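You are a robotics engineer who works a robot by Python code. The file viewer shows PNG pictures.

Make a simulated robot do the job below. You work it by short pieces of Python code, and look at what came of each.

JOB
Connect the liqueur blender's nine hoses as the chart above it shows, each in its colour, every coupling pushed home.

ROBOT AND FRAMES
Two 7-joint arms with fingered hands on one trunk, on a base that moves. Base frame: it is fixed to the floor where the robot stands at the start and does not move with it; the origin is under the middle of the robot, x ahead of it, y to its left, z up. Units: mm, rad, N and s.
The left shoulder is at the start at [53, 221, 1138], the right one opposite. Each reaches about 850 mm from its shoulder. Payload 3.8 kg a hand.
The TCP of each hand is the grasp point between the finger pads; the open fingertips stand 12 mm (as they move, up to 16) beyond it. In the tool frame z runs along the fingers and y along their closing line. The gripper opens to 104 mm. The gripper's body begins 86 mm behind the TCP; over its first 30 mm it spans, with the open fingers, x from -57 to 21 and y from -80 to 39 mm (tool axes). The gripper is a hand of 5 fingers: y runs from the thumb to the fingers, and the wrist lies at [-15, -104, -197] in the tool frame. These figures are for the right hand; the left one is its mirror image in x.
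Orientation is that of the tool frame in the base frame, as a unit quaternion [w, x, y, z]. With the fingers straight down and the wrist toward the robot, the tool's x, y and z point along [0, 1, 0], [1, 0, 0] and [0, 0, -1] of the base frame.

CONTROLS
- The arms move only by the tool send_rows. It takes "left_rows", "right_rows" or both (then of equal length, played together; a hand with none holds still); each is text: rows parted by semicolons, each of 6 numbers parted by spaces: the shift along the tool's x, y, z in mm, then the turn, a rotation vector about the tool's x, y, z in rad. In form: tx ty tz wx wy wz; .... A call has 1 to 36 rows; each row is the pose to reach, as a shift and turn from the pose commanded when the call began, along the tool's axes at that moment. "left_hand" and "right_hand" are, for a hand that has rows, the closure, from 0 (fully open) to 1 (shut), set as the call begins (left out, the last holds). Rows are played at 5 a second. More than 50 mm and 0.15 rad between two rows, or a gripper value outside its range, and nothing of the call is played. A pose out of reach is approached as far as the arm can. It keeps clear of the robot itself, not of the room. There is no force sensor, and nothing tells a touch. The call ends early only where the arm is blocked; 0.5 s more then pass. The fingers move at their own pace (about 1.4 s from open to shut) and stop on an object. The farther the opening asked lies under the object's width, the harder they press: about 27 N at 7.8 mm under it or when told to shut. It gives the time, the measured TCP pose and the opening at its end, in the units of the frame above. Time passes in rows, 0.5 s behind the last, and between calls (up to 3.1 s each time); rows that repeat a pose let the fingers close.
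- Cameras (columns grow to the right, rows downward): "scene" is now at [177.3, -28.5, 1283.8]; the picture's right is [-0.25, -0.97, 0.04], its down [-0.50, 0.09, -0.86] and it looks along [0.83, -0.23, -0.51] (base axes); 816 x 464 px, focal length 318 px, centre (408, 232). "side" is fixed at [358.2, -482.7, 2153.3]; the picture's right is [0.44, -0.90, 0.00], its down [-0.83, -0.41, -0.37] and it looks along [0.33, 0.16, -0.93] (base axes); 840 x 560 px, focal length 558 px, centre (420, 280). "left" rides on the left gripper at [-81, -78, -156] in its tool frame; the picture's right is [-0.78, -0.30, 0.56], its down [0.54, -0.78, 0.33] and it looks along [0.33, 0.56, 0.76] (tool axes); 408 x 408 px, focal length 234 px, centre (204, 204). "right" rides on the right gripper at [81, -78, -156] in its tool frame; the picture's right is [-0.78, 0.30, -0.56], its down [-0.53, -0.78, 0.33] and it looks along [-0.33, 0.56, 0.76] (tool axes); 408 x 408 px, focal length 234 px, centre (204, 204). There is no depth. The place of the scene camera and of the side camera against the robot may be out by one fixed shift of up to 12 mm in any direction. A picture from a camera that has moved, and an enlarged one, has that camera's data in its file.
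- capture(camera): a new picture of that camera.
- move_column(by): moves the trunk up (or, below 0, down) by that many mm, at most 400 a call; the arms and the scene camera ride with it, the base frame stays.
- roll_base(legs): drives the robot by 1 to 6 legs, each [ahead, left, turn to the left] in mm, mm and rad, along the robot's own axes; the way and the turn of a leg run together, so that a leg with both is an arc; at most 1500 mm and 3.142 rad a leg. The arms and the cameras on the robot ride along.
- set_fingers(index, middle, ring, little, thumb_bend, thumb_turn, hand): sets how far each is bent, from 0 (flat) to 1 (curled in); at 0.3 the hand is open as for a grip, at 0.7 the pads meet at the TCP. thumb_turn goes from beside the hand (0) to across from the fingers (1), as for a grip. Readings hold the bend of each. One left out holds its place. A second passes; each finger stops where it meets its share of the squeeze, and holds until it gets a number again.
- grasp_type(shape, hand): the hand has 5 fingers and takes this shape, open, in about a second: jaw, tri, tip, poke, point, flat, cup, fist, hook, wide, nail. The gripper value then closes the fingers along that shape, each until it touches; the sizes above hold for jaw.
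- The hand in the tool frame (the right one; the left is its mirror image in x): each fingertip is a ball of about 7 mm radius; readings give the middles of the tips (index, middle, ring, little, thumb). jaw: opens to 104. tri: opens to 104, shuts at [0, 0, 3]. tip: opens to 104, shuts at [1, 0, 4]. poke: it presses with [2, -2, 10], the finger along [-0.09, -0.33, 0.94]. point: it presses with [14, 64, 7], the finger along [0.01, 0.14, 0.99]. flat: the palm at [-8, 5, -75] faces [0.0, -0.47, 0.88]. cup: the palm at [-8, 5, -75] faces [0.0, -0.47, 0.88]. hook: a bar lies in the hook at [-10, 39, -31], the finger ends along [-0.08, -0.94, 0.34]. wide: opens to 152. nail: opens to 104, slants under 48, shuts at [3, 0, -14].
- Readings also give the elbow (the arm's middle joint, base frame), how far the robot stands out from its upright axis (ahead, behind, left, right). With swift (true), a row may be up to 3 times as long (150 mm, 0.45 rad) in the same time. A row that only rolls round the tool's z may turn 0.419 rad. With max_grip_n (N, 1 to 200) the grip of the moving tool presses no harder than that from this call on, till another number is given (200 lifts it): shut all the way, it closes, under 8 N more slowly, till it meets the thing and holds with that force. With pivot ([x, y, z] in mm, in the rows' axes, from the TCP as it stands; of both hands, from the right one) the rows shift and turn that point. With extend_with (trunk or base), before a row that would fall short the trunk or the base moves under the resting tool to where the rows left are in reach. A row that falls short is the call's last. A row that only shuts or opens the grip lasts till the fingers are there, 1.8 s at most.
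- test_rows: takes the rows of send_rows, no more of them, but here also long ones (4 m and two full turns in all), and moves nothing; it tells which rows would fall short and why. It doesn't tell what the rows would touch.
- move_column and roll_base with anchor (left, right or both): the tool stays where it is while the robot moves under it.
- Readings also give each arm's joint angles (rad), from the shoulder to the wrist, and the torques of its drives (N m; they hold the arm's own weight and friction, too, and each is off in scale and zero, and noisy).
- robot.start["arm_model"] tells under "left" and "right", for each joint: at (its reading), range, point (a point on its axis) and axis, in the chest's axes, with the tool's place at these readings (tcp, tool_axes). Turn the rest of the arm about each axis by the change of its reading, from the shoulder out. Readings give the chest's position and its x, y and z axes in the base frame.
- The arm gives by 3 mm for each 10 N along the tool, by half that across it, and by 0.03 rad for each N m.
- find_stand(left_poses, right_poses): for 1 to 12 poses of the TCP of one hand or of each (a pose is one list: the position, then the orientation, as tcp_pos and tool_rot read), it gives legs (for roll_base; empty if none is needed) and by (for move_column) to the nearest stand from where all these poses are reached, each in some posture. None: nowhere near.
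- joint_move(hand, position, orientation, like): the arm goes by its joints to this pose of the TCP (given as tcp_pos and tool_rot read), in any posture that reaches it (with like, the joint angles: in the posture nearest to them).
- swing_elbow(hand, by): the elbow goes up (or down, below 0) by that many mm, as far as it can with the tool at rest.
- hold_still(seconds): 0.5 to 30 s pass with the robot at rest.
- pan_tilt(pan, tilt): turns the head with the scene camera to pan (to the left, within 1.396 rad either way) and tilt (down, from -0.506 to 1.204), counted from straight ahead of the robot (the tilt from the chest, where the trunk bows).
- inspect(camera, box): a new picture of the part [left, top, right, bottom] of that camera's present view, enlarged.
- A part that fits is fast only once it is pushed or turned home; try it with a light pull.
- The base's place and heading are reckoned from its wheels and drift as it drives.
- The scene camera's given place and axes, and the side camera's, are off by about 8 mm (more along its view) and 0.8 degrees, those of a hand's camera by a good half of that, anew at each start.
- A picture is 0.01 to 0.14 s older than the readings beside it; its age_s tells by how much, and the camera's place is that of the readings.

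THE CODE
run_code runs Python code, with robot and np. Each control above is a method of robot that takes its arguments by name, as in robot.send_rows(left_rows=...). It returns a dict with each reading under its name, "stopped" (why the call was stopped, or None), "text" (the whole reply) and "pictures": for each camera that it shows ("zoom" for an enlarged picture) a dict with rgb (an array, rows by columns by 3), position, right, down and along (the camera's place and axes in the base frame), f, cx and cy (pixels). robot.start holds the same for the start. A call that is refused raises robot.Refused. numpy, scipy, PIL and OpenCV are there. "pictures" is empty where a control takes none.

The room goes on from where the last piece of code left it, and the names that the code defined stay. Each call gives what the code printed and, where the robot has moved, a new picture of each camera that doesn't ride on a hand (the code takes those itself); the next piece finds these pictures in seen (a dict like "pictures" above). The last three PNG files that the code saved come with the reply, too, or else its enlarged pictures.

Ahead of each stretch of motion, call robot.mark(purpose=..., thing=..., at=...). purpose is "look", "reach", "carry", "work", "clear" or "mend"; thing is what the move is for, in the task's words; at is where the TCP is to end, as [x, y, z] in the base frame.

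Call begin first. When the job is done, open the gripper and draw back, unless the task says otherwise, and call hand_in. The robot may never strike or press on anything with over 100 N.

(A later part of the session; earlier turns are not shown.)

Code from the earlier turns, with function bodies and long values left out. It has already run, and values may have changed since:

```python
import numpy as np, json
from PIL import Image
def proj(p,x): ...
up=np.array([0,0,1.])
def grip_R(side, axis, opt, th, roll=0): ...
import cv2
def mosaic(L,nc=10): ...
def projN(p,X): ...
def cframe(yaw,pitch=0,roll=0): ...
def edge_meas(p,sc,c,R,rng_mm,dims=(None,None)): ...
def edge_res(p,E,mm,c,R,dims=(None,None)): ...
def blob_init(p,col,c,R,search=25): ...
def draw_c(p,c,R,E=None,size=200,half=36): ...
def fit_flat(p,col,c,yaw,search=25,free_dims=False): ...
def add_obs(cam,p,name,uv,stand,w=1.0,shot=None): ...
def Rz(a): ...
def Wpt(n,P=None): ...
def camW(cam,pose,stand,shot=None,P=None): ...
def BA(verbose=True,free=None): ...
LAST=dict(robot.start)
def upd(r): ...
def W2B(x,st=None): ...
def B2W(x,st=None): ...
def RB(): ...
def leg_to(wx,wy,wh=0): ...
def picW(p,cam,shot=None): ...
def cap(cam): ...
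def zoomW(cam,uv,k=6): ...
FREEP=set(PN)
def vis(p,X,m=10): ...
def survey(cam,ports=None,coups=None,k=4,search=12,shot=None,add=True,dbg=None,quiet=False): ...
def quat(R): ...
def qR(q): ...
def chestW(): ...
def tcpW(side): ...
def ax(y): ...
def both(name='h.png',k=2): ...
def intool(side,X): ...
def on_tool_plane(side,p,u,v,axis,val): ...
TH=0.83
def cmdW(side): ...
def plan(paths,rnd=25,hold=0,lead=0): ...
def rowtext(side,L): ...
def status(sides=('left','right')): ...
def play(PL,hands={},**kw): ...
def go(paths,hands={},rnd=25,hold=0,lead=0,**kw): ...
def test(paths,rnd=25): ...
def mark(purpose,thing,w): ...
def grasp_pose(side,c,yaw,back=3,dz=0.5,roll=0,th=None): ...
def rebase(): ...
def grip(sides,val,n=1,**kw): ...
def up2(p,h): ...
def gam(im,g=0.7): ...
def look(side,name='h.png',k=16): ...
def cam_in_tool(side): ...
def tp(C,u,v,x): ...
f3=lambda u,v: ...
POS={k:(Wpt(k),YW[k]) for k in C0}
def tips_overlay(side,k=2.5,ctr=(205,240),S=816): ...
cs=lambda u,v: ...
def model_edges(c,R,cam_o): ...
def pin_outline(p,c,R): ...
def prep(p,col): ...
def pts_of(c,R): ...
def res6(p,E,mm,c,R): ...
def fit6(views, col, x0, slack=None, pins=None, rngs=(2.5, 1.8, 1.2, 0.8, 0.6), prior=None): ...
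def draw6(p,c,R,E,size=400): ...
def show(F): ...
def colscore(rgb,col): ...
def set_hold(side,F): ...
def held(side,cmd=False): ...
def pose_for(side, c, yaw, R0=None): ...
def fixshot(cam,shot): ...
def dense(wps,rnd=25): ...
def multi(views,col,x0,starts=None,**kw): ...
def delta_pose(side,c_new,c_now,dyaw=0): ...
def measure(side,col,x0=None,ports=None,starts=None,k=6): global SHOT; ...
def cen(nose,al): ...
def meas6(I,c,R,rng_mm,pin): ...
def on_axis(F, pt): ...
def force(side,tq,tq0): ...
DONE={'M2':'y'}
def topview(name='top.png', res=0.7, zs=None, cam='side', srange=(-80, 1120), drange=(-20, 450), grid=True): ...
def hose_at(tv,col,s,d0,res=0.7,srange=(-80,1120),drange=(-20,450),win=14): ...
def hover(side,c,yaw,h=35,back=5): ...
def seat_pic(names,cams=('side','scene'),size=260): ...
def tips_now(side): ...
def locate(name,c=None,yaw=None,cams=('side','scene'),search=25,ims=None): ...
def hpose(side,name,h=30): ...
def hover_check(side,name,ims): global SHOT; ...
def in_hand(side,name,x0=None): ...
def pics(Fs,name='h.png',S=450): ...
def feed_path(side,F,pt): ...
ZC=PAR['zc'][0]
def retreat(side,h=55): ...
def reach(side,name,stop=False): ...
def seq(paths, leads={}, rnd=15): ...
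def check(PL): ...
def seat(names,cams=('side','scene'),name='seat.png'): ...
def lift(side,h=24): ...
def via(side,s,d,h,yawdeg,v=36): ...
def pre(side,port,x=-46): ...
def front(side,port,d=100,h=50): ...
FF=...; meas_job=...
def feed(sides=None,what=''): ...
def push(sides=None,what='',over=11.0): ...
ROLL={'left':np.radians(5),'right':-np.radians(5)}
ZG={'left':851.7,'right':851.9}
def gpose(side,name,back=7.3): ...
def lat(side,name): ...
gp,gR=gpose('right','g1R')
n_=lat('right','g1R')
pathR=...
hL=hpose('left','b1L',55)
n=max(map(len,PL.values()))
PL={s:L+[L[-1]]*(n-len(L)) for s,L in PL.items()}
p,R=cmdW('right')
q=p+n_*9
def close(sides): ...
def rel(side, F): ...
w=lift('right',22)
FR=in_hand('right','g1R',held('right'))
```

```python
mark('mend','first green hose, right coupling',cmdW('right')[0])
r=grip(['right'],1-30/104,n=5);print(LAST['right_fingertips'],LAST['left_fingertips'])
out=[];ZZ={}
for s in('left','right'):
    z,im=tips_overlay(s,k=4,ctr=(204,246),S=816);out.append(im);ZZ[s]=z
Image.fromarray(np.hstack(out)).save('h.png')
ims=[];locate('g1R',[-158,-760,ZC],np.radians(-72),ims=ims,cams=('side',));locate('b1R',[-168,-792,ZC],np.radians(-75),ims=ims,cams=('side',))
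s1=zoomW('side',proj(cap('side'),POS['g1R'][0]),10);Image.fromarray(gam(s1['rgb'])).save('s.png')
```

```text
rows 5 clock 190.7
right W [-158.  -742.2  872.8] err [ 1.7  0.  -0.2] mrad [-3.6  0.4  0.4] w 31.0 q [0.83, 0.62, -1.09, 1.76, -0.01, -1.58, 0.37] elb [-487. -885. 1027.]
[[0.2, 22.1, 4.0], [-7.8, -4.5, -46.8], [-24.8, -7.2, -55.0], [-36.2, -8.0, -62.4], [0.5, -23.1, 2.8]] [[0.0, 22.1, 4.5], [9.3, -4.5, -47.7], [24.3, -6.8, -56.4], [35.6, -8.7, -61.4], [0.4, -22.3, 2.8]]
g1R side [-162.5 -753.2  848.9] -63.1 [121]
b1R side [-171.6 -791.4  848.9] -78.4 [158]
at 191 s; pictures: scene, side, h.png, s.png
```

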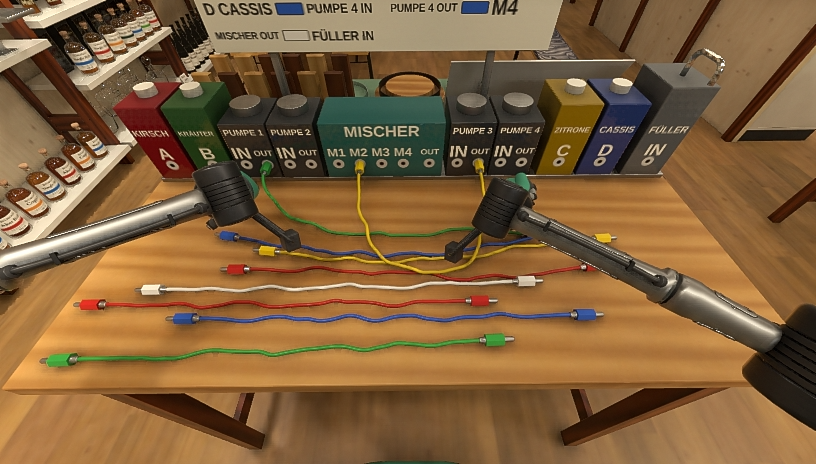

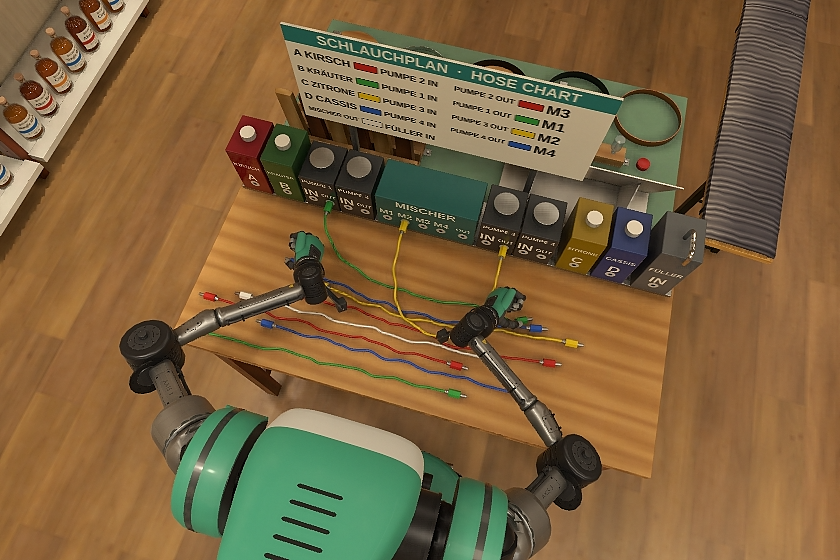

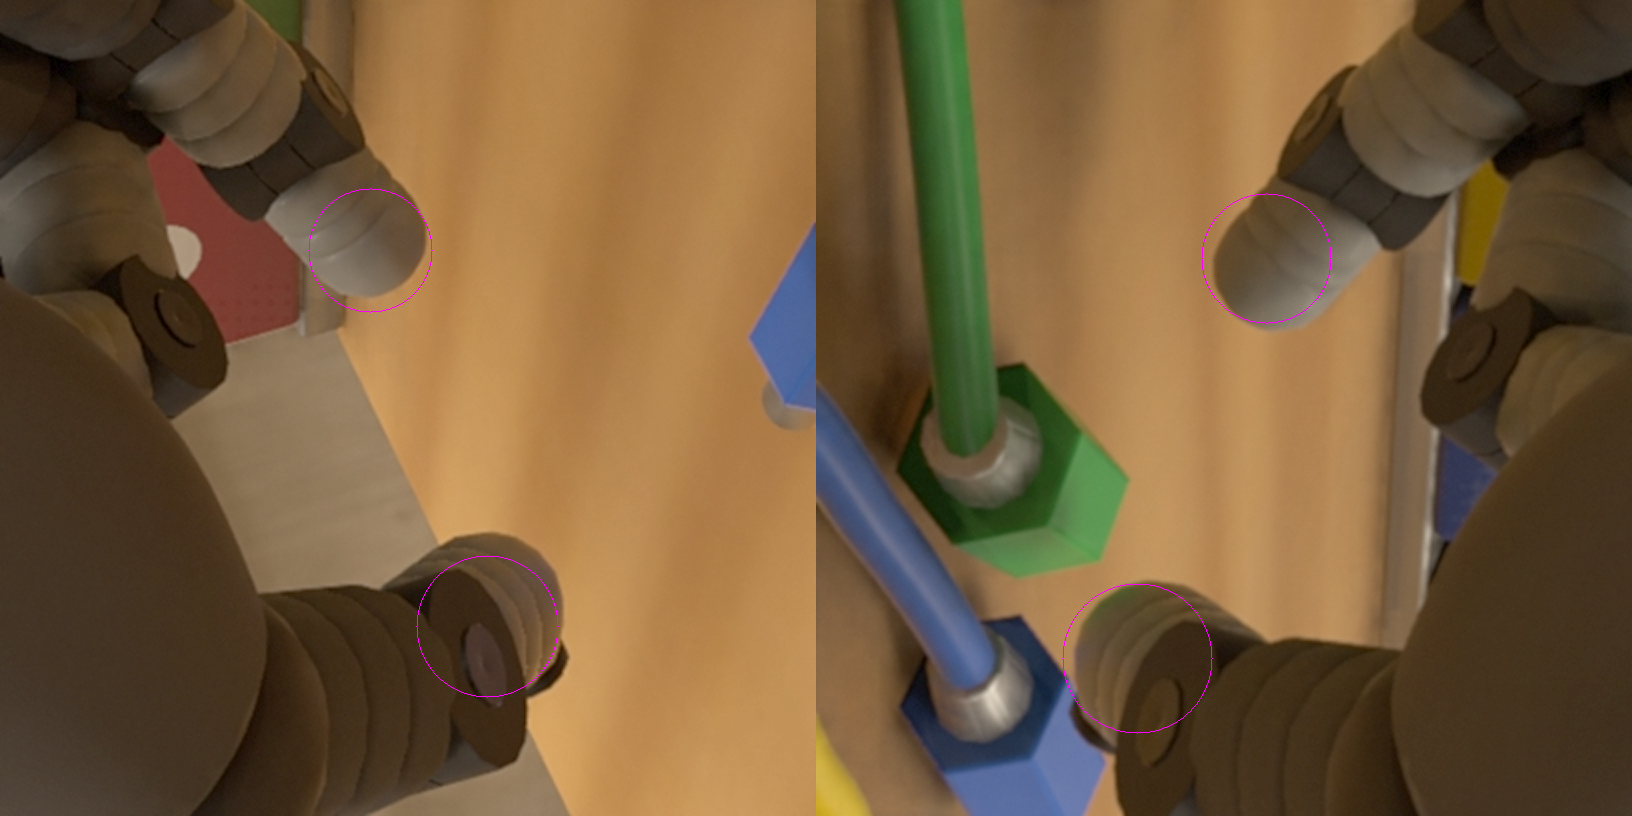

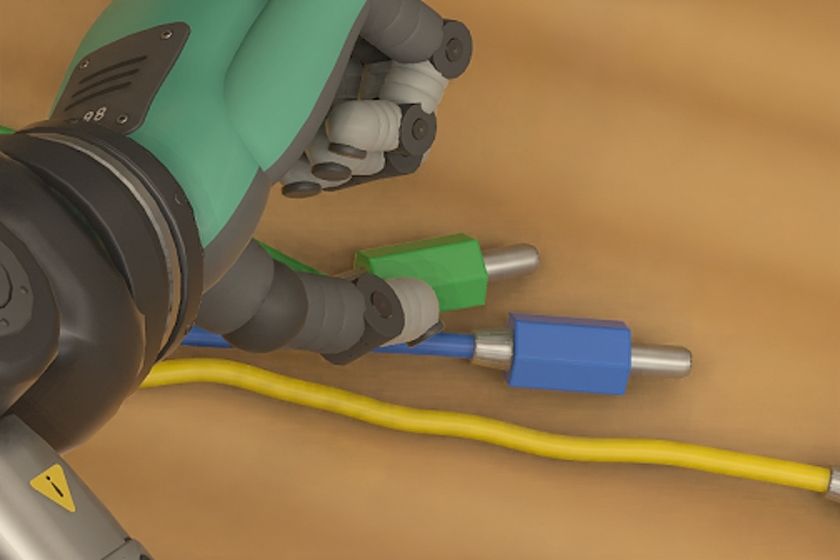

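```python
ZT=ZC-8
def flat(p,srange,drange,res=0.25,z=None):
    S,Dd=np.meshgrid(np.arange(*srange,res),np.arange(*drange,res));X=np.stack([-Dd,-S,np.full_like(S,ZT+3 if z is None else z)],-1);q=(projN(p,X)-.5).astype('f4')
    q[((X-p['position'])@p['along'])<5]=-10
    out=gam(cv2.remap(np.ascontiguousarray(p['rgb']),q[...,0],q[...,1],cv2.INTER_CUBIC))
    for s in range(int(np.ceil(srange[0]/20))*20,srange[1],20):
        x=int((s-srange[0])/res);cv2.putText(out,str(s),(x-10,12),0,0.35,(255,255,255),1)
        for d in range(int(np.ceil(drange[0]/20))*20,drange[1],20):
            y=int((d-drange[0])/res);cv2.drawMarker(out,(x,y),(255,255,255),cv2.MARKER_CROSS,7);cv2.putText(out,str(d),(1,y+4),0,0.35,(255,255,255),1)
    return out
a=cap('right');p=zoomW('right',(130,140),1.5)
Image.fromarray(flat(p,(610,830),(90,240),0.2)).save('h.png')
```

```text
at 191 s; pictures: h.png
```

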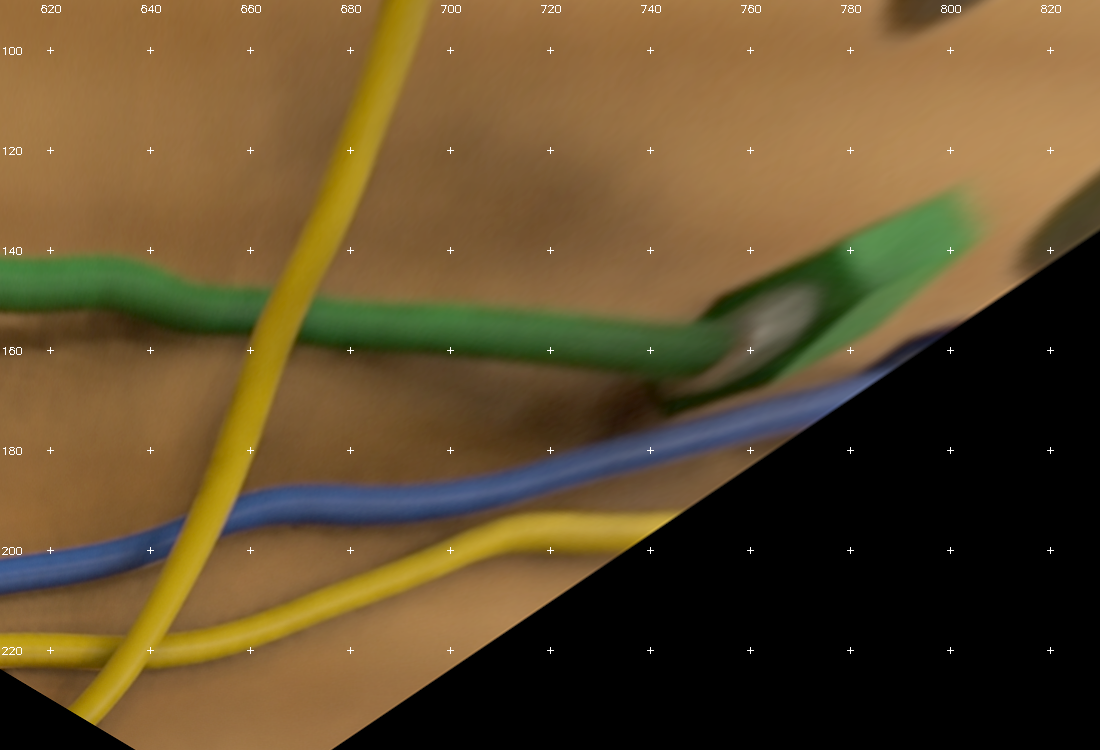

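```python
R0=grip_R('right',ax(np.radians(-80)),'B',TH,np.radians(2));n_=ax(np.radians(10))
q=np.array([-178,-697,0])+22.5*n_-2*ax(np.radians(-80));q[2]=850.6;q[0]-=1
path={'right':[(q+up*20,R0,25),(q,R0,8),(q+[38,-10,0],R0,10),(q+[34,-12,26],R0,12)]}
mark('mend','first green hose, to clear it from the blue one',path['right'][-1][0])
r=go(path,rnd=2)
s1=zoomW('side',proj(cap('side'),np.array([-150,-750,850])),8);Image.fromarray(gam(s1['rgb'])).save('s.png')
ims=[];locate('g1R',[-145,-752,ZC],np.radians(-95),ims=ims,cams=('side',));locate('b1R',ims=ims,cams=('side',));Image.fromarray(np.hstack(ims)).save('c.png')
```

```text
rows 12 clock 193.6
right W [-122.1 -701.9  875.1] err [ 1.1  1.2 -1.5] mrad [1.3 1.8 1.8] w 31.0 q [0.89, 0.46, -1.12, 1.58, -0.13, -1.55, 0.47] elb [-469. -841. 1019.]
g1R side [-157.6 -757.   848.9] -96.0 [134]
b1R side [-171.6 -791.4  848.9] -78.2 [161]
at 194 s; pictures: scene, side, s.png, c.png
```

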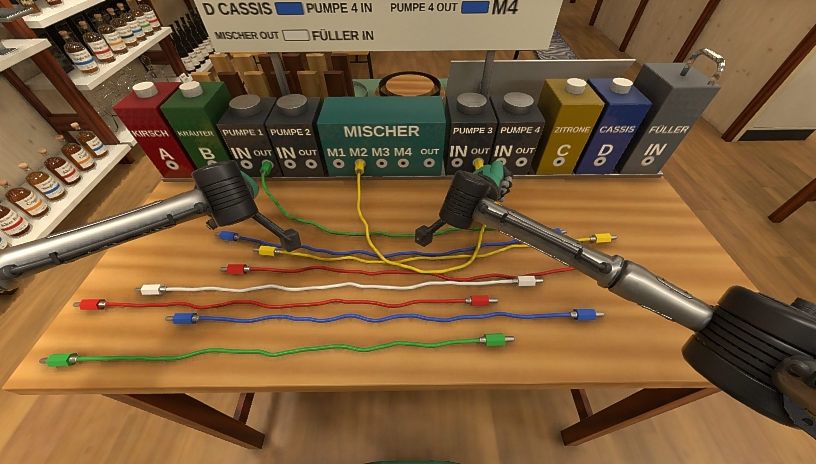

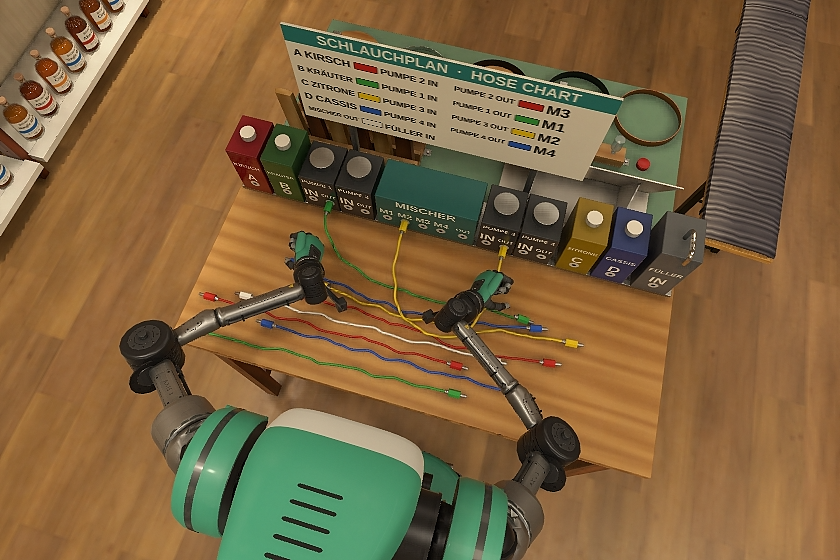

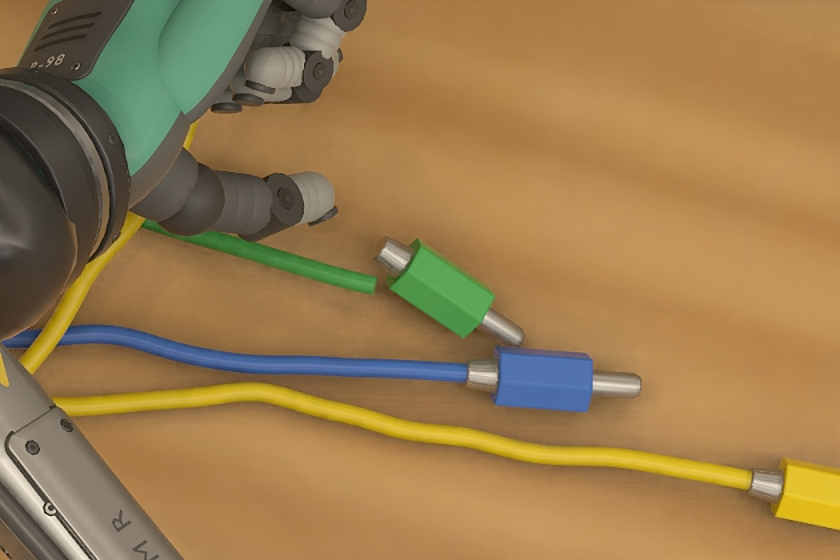

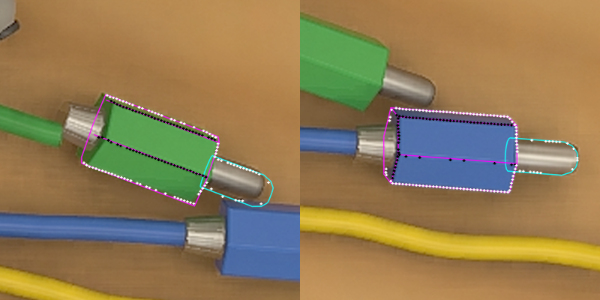

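```python
r=upd(robot.hold_still(seconds=1.0))
s1=zoomW('side',proj(cap('side'),np.array([-155,-740,850])),14);z=zoomW('right',proj(cap('right'),np.array([-158,-745,849])),3)
Image.fromarray(gam(np.hstack([s1['rgb'],up2(z,560)]))).save('s.png')
```

```text
at 195 s; pictures: scene, side, s.png
```

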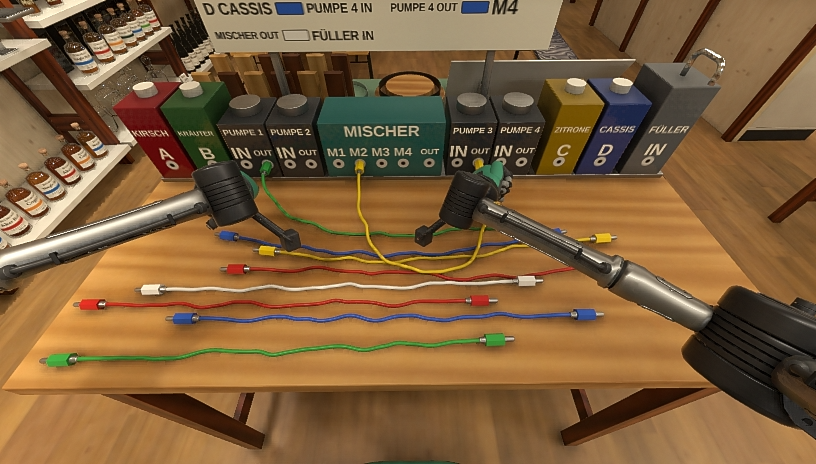

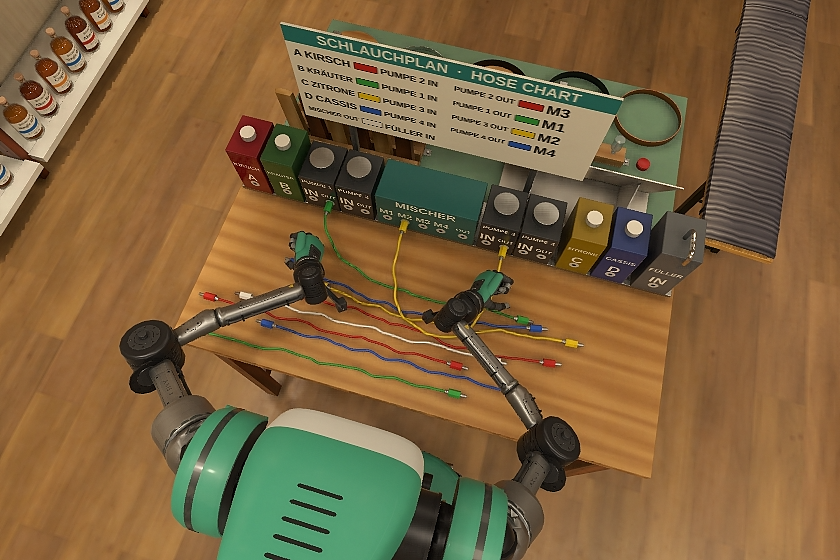

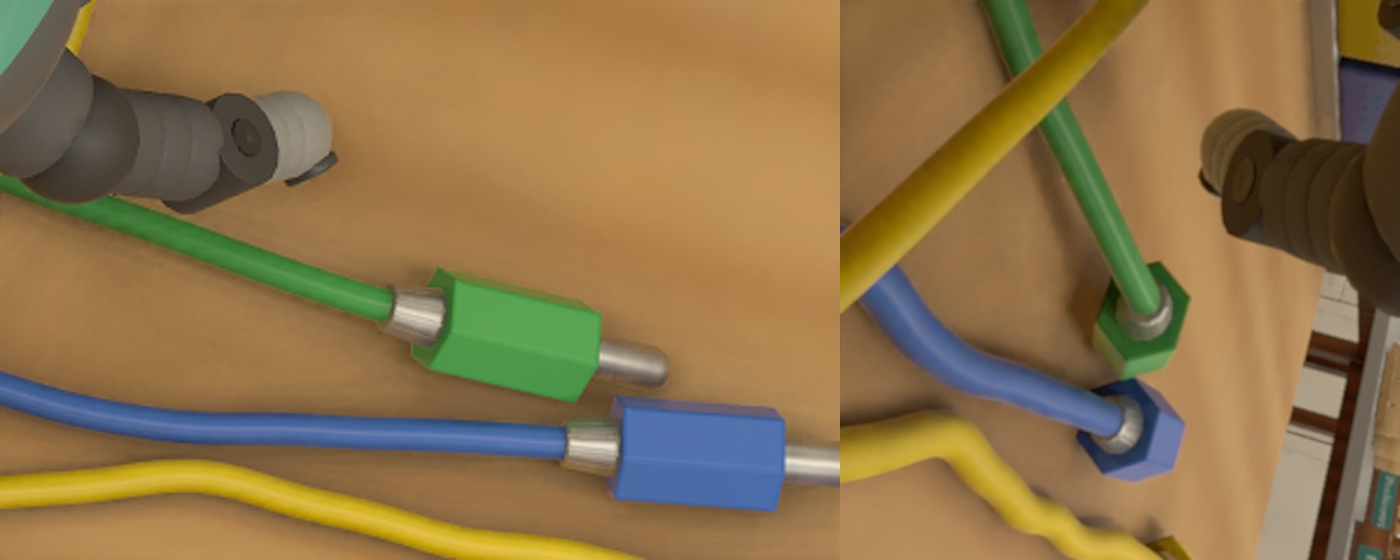

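```python
F=multi([s1,z],'g',np.r_[-162,-756,ZC+1,np.radians(-88),-0.1,0],slack=[0,1.0]);show(F)
POS['g1R']=(F['c'].copy(),F['x'][3]);ROLL={'left':np.radians(4),'right':-np.radians(4)}
gp,gR=gpose('right','g1R',back=10);n_=lat('right','g1R');q=gp+n_*1;q[2]=857.0
path={'right':[(q+up*18,gR,22),(q,gR,8),(q+n_*42,gR,9)]}
mark('mend','first green hose, right coupling',path['right'][-1][0])
r=go(path,rnd=2)
z,s1=look('right',k=10)
F=multi([z,s1],'g',F['x']+np.r_[n_*38,0,0,0],slack=[0,1.5],starts=[(0,0,0),(0.25,0,0),(-0.25,0,0),(0,0.1,0.3),(0,0.1,-0.3),(0.25,0.1,0.3),(0.25,0.1,-0.3)]);show(F);rel('right',F)
Image.fromarray(np.hstack(F['ims'])).save('c.png')
```

```text
c [-160.6 -755.   852.1] ypr [-81.9 -16.6   1. ] sd [0.3 0.1 0.9] [0.2 0.3 0.3] shift [0.8 0.9] good [180, 53]
rows 11 clock 197.4
right W [-117.9 -737.5  856. ] err [ 1.5  1.5 -1. ] mrad [ 1.4  0.3 -0.4] w 31.0 q [0.89, 0.48, -1.09, 1.5, -0.04, -1.52, 0.41] elb [-462. -850. 1025.]
c [-119.9 -751.   852.5] ypr [-75.  -17.4   2.1] sd [0.4 0.6 0.2] [0.2 0.2 0.3] shift [-1.1  0.1] good [57, 156]
right index [-6.4 26.7 -3. ] thumb [-13.8 -17.8  -1.3] roll vs line 4
at 197 s; pictures: scene, side, h.png, c.png
```

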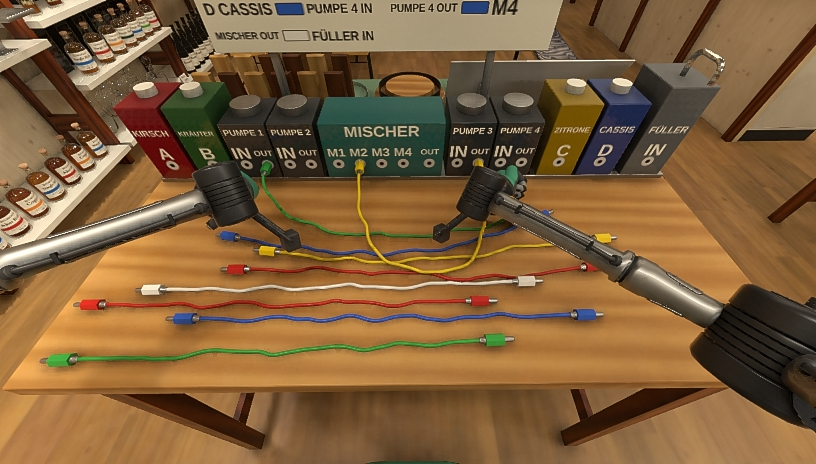

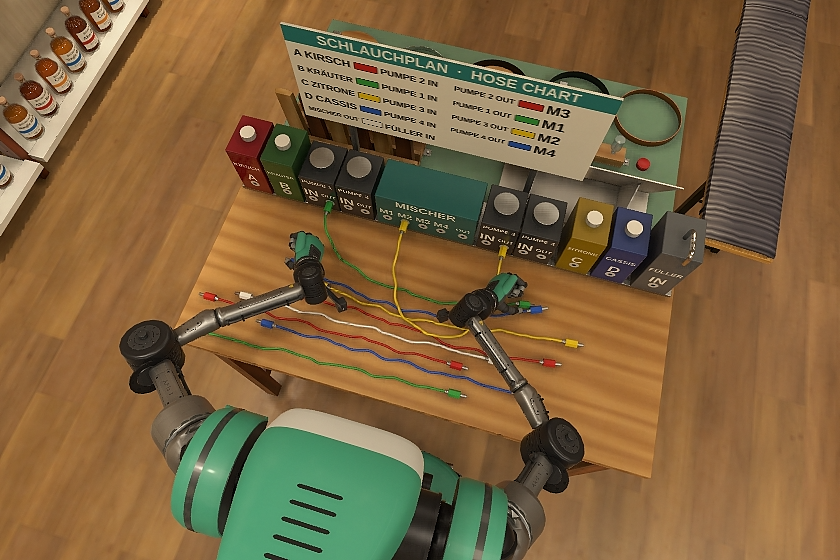

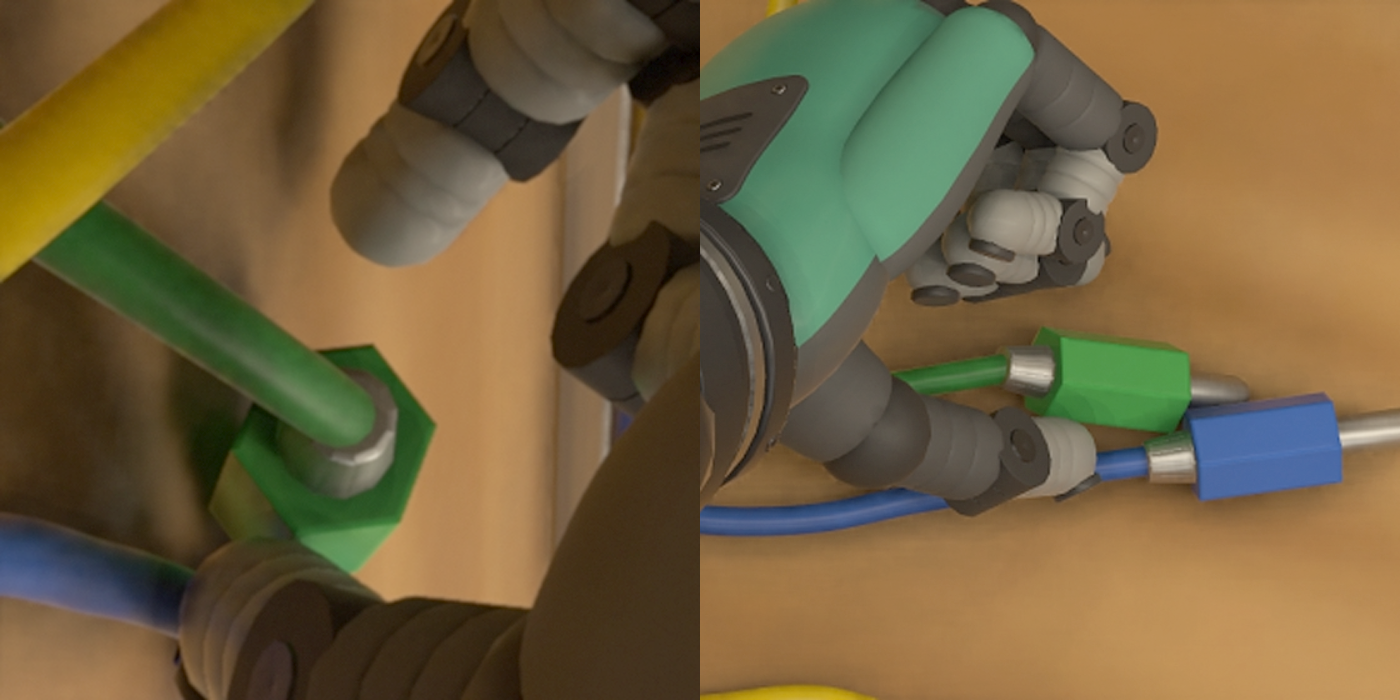

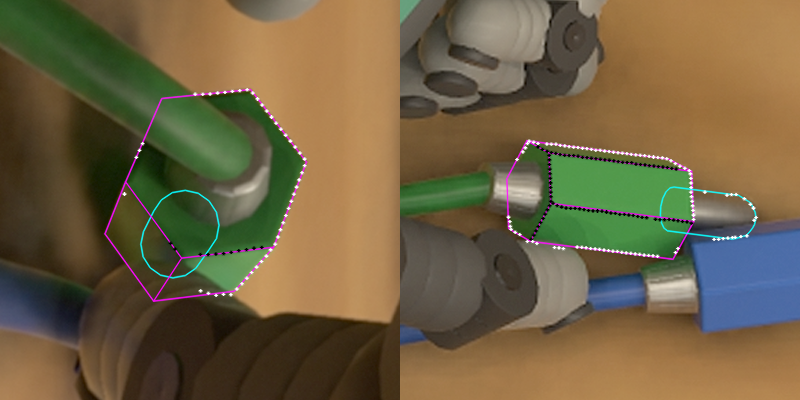

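```python
def align(side,F,station=-5.5,dz=(-1.3,1.9),vis=1.2):
    # hand pose with the tips square to the fitted coupling, at this station and about these heights over its axis
    yaw=F['x'][3];R=grip_R(side,ax(yaw),'B',TH,ROLL[side]);mid=F['c']+station*F['R'][:,0]+up*(np.mean(dz)-vis);return mid-R@np.array([0,-0.3,3.4]),R
q,R=align('right',F);e=tcpW('right')[0]-cmdW('right')[0];q=q+lat('right','g1R')*4.5;print(q,tcpW('right')[0])
mark('mend','first green hose, right coupling',q)
r=go({'right':[(q-0.6*e,R,6)]})
r=grip(['right'],1.0,n=7,max_grip_n=7)
FR=in_hand('right','g1R',F['x']+np.r_[lat('right','g1R')*4,0,0,0]);rel('right',FR);pics([FR])
```

```text
[-117.  -742.7  855.5] [-117.9 -737.5  856. ]
rows 7 clock 199.3
right W [-117.8 -742.   855.3] err [ 0.2  1.6 -0.8] mrad [-3.   2.1 -0.7] w 28.0 q [0.87, 0.56, -1.1, 1.58, -0.02, -1.43, 0.35] elb [-472. -866. 1026.]
rows 7 clock 201.4
right W [-117.7 -742.1  855.3] err [ 0.3  1.5 -0.8] mrad [-3.   2.1 -0.7] w 13.2 q [0.87, 0.56, -1.1, 1.58, -0.02, -1.43, 0.35] elb [-472. -866. 1026.]
c [-112.7 -752.6  850.5] ypr [-88.8 -29.6  19.3] sd [0.8 1.1 0.4] [0.6 0.5 0.9] shift [] good [27]
   in tool [-4.2  2.5 11.6]
right index [-10.1   8.3  -5.2] thumb [ -6.2 -16.5   1.6] roll vs line -25
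at 201 s; pictures: scene, side, h.png
```

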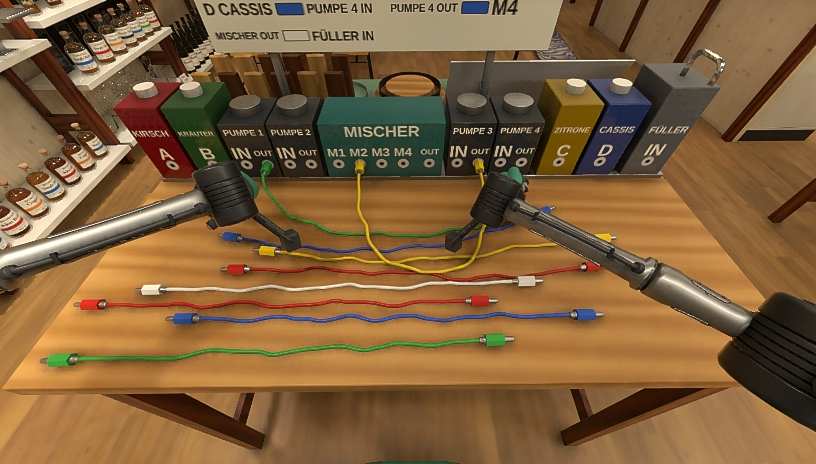

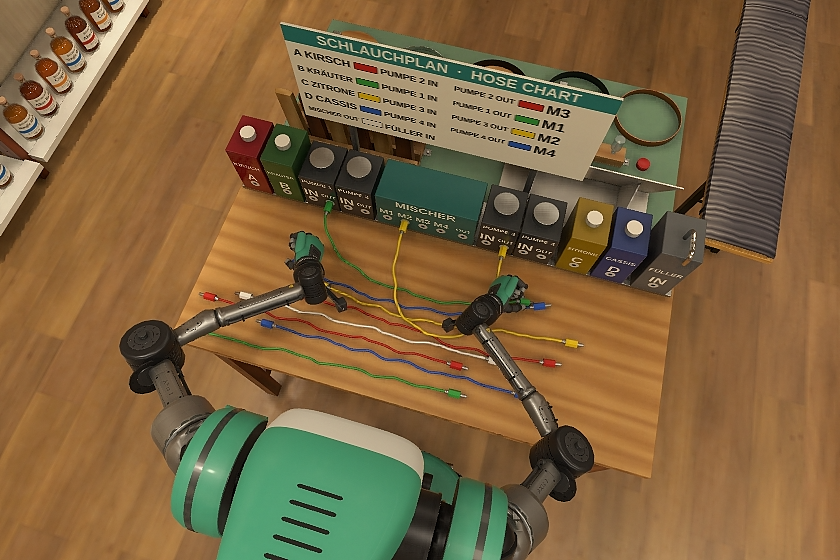

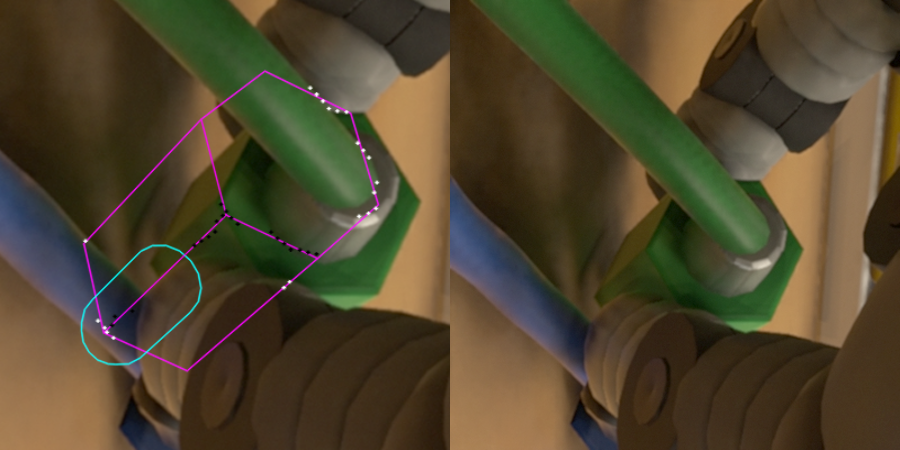

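```python
z,s1=look('right',k=14)
def wide(views,col,x0,slack=None,dps=(-0.3,-0.15,0,0.15,0.3),dzs=(-3,0,3),drs=(-0.35,0,0.35),dys=(0,)):
    out=[]
    for dz in dzs:
      for dp in dps:
        for dr in drs:
          for dy in dys:
            try: out.append(fit6(views,col,np.array(x0)+[0,0,dz,dy,dp,dr],slack=slack,rngs=(2.5,1.6,0.9)))
            except Exception: pass
    F=max(out,key=lambda F:sum(F['good']));return fit6(views,col,F['x'],slack=slack,rngs=(1.5,1.0,0.6))
F=wide([z,s1],'g',np.r_[-116,-750,855,np.radians(-75),-0.45,0.0],slack=[0,1.5],dps=(-0.15,0,0.15));show(F);rel('right',F)
Image.fromarray(np.hstack(F['ims'])).save('c.png')
```

```text
c [-114.7 -748.9  856.7] ypr [-70.5 -25.    6.3] sd [0.5 0.7 0.2] [0.2 0.2 0.3] shift [-1.1  0.9] good [41, 126]
right index [-1.2 12.1 -7. ] thumb [ -4.1 -13.5  -3.9] roll vs line 13
at 201 s; pictures: h.png, c.png
```

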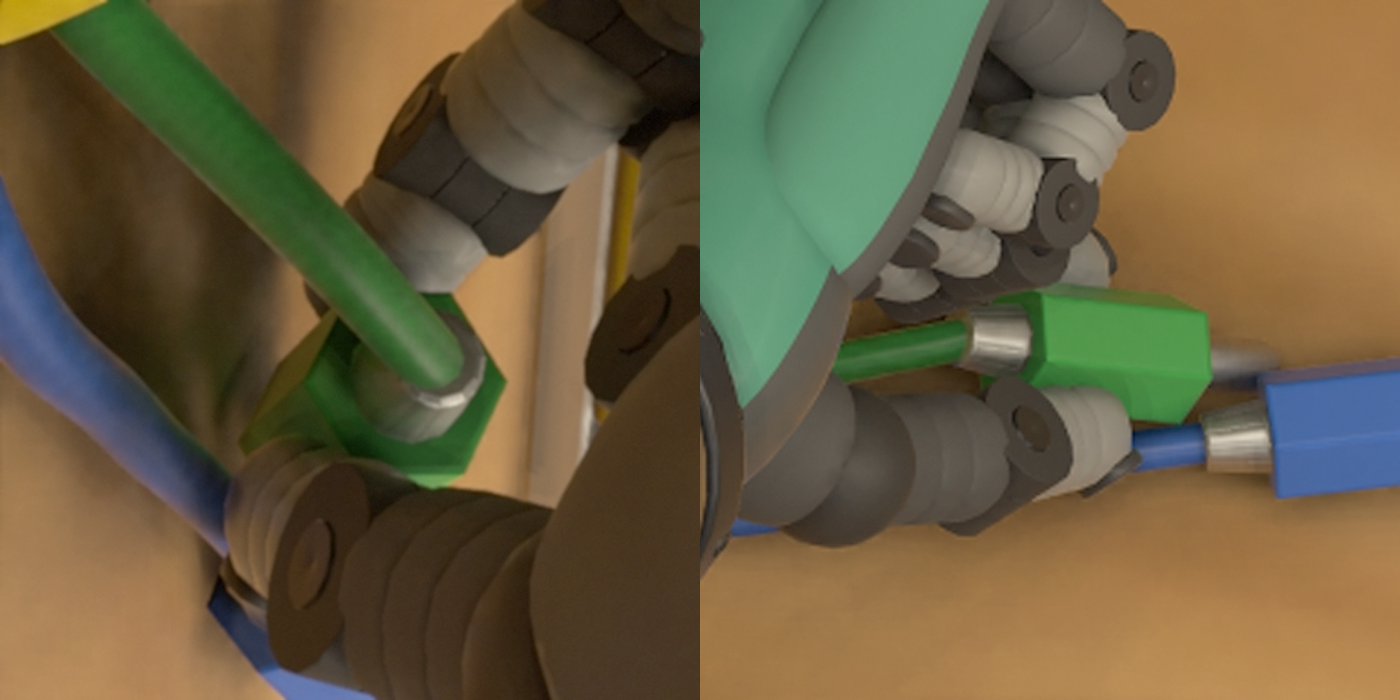

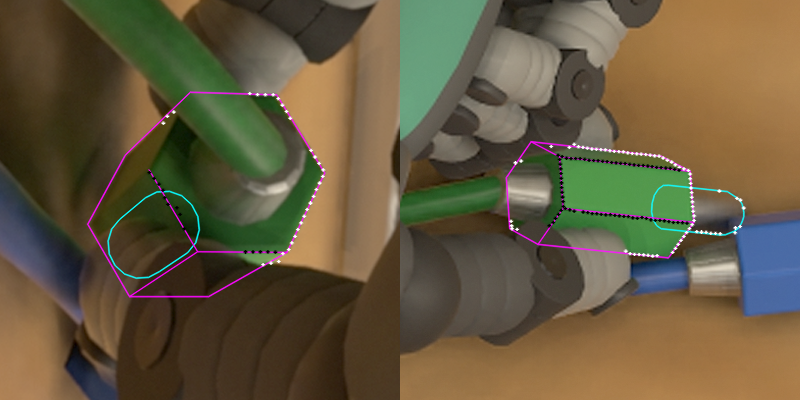

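```python
set_hold('right',F);p,R=cmdW('right');mark('carry','first green hose, right coupling to M1',p+[0,6,28])
r=go({'right':[(p+[0,6,28],R,8)]});print(LAST['right_fingertips'])
z,s1=look('right',k=12)
F=wide([z,s1],'g',held('right'),slack=[0,1.5],dps=(-0.15,0,0.2,0.4),dzs=(-3,0));show(F);rel('right',F)
Image.fromarray(np.hstack(F['ims'])).save('c.png')
```

```text
rows 4 clock 202.6
right W [-118.6 -737.6  884.6] err [-0.7 -0.   0.5] mrad [-3.   2.1 -0.7] w 12.9 q [0.9, 0.56, -1.07, 1.63, 0.01, -1.49, 0.31] elb [-471. -868. 1034.]
[[1.0, 13.2, 4.0], [-7.8, -4.2, -53.5], [-25.9, -6.1, -61.4], [-35.7, -6.7, -67.3], [0.6, -12.4, 3.7]]
c [-114.7 -744.   886.2] ypr [-74.  -16.5  -1.5] sd [0.5 0.6 0.2] [0.2 0.2 0.3] shift [-1.   1.1] good [46, 112]
right index [-2.8 10.8 -7.1] thumb [ -3.8 -14.7  -4.9] roll vs line 3
at 203 s; pictures: scene, side, h.png, c.png
```

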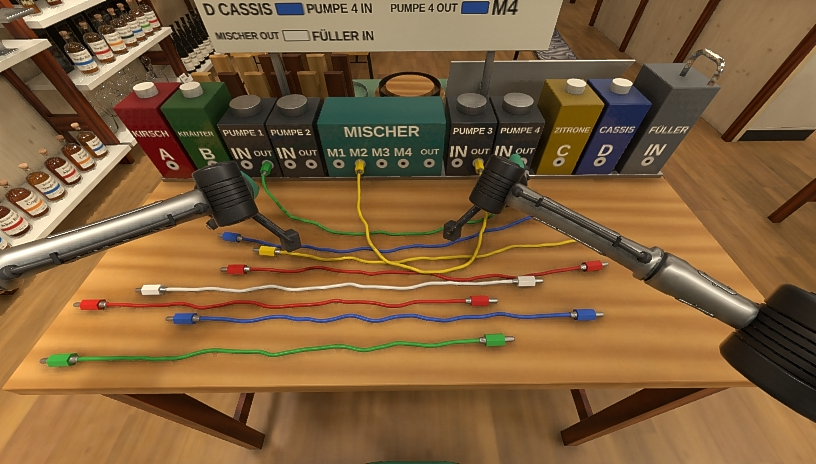

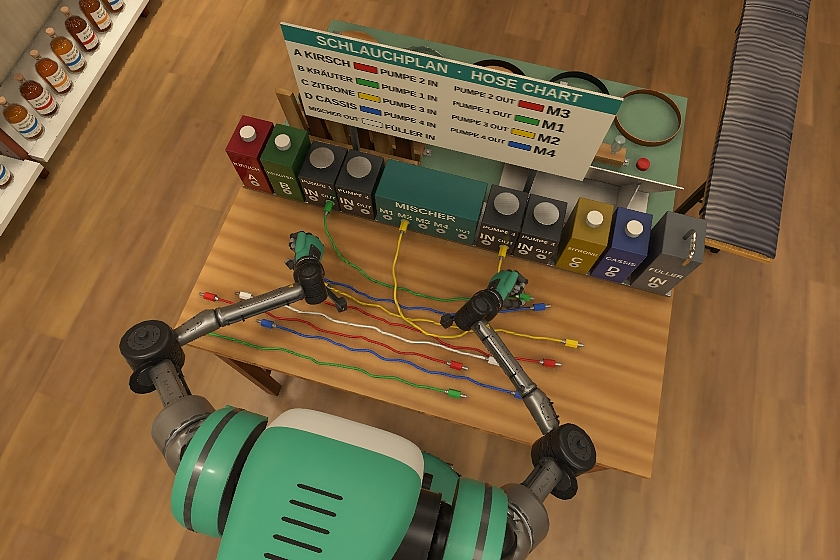

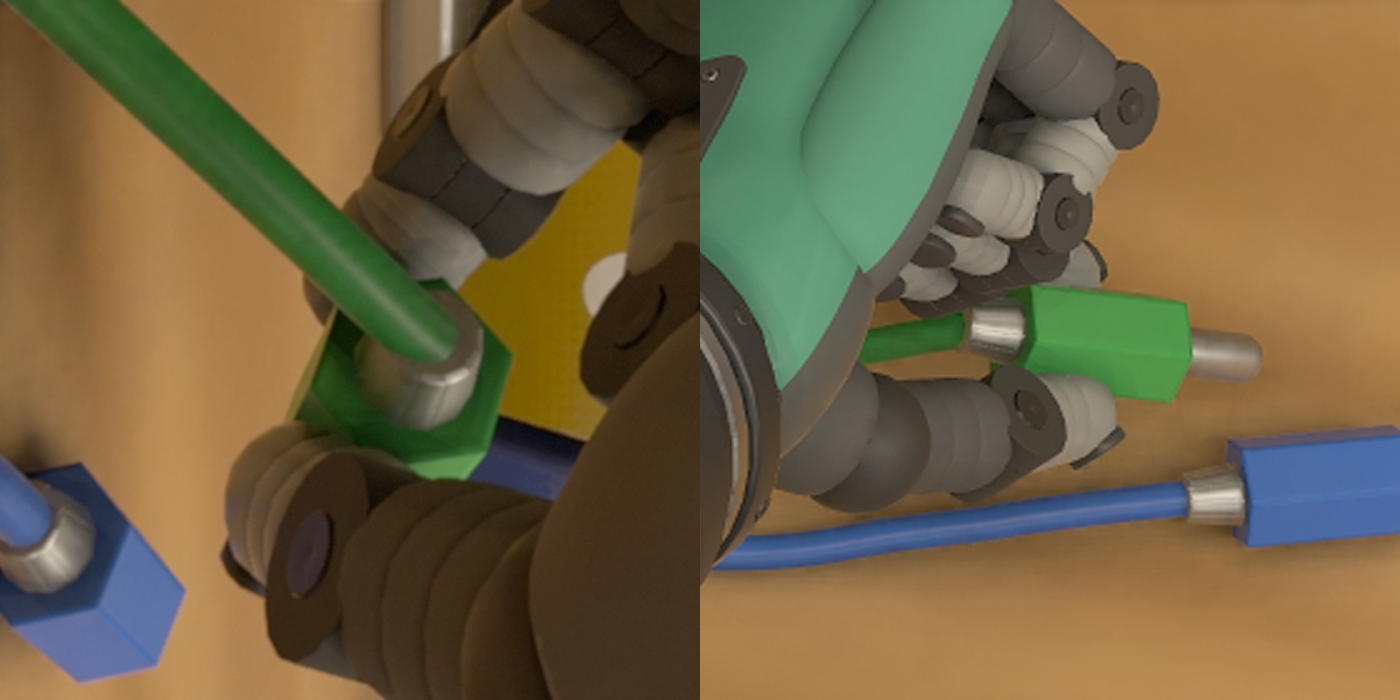

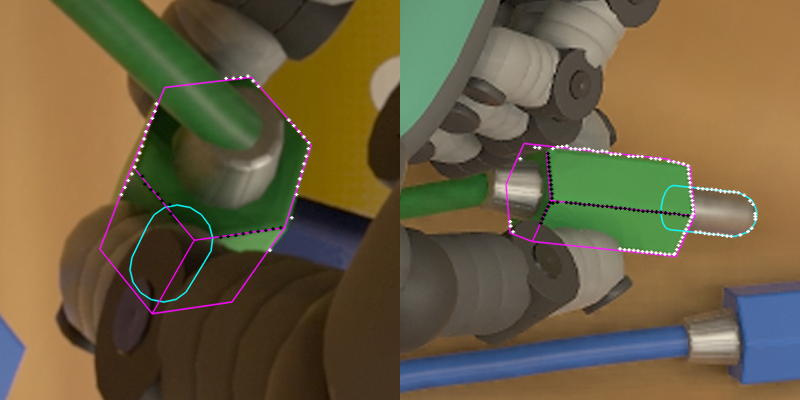

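```python
set_hold('right',F)
path={'right':[via('right',690,155,72,-52,24),via('right',530,185,75,-18,26),via('right',385,115,62,0,26),pre('right','M1',-50)]}
PL=plan(path,25)
if check(PL):
    mark('carry','first green hose, right coupling to M1',path['right'][-1][0])
    r=play(PL);print(LAST['right_fingertips'])
    JOB={'right':('M1','g')};meas_job()
    F=wide([FF['right']['z']],'g',FF['right']['x'],dps=(-0.15,0,0.2,0.4),dzs=(-3,0));F['z']=FF['right']['z'];show(F);rel('right',F);pics([FF['right'],F],S=400)
```

```text
24 rows: every row is in reach
rows 24 clock 208.0
right W [ -57.  -362.9  888.3] err [0.2 1.9 0.2] mrad [-1.5  5.  -1.7] w 0.2 q [1.2, -0.01, -1.35, 0.97, 0.76, -0.58, -0.74] elb [-405. -702. 1080.]
[[0.9, 5.1, 4.5], [-9.8, -3.0, -56.0], [-25.4, -5.2, -62.9], [-36.4, -6.5, -68.6], [0.2, -7.9, 3.8]]
right ['A', 'B', 'M3'] [-0.4  0.  -1.   2.3 -0.6  0.1] c [ -49.8 -360.7  890. ] ypr [  5.4 -17.   -1.8] sd [5.8 4.4 5.4] [16.1 17.  32.2] shift [] good [1]
   in tool [-6.2  2.2  4. ]
   M1 centre-port [-49.8   2.1  -0.7] nose [-25.1   4.4  -8.3] on axis [-54.3   0.2   0.4]
c [ -49.2 -363.1  885.2] ypr [28.1  1.1 68.9] sd [5.3 2.3 1.7] [2.7 3.3 2.1] shift [] good [16]
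right index [-2.1  6.8 -0.9] thumb [-8.4 -4.4  1.1] roll vs line 19
at 209 s; pictures: scene, side, h.png
```

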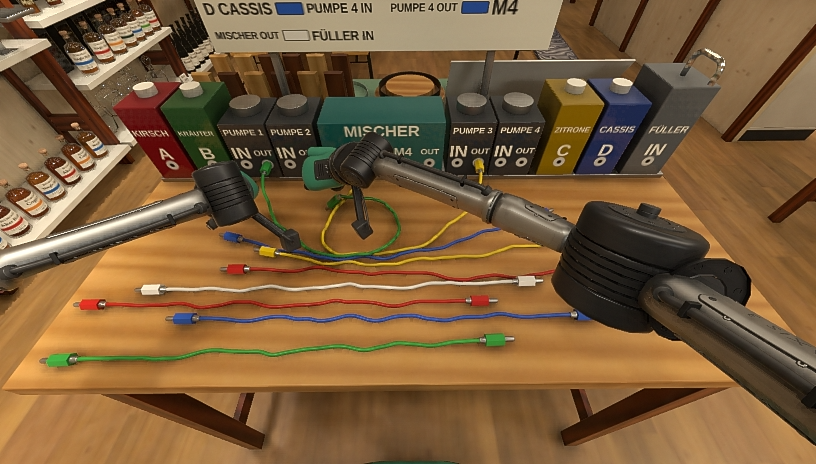

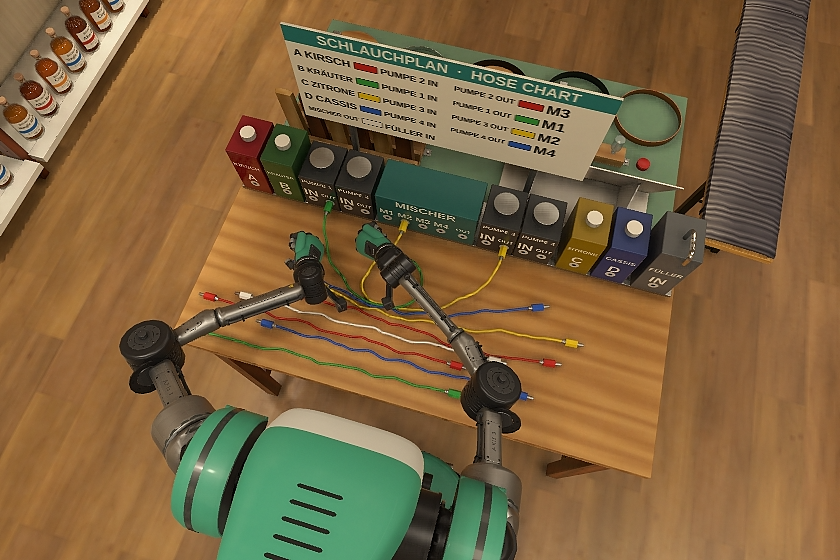

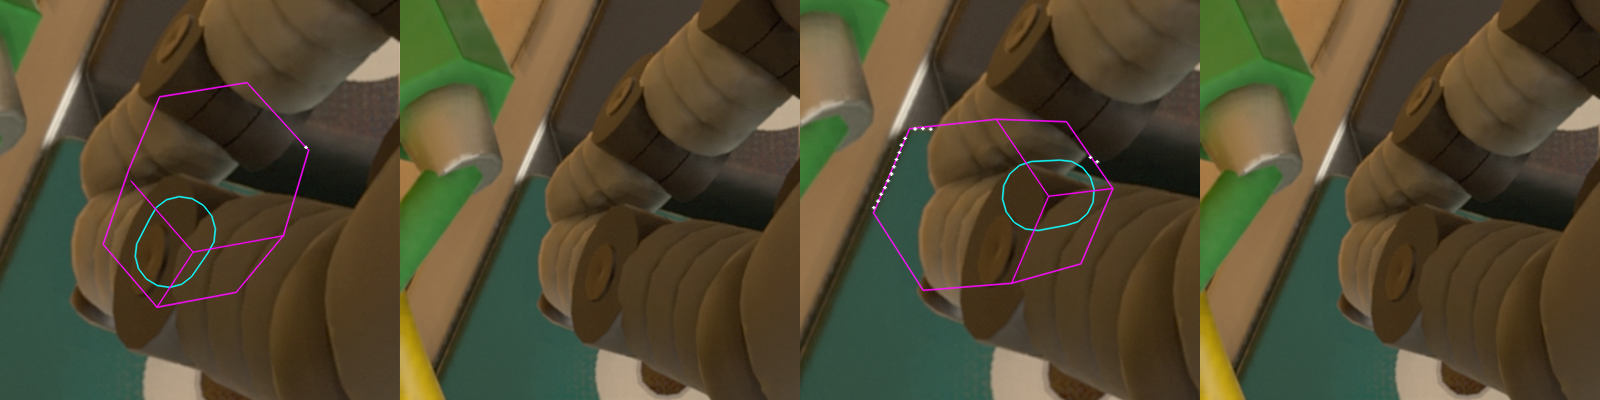

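```python
a,b=both()
s2=zoomW('scene',(350,215),4);s1=zoomW('side',(385,275),5)
Image.fromarray(gam(np.hstack([up2(s2,560),s1['rgb']]),0.8)).save('s.png')
```

```text
at 209 s; pictures: h.png, s.png
```

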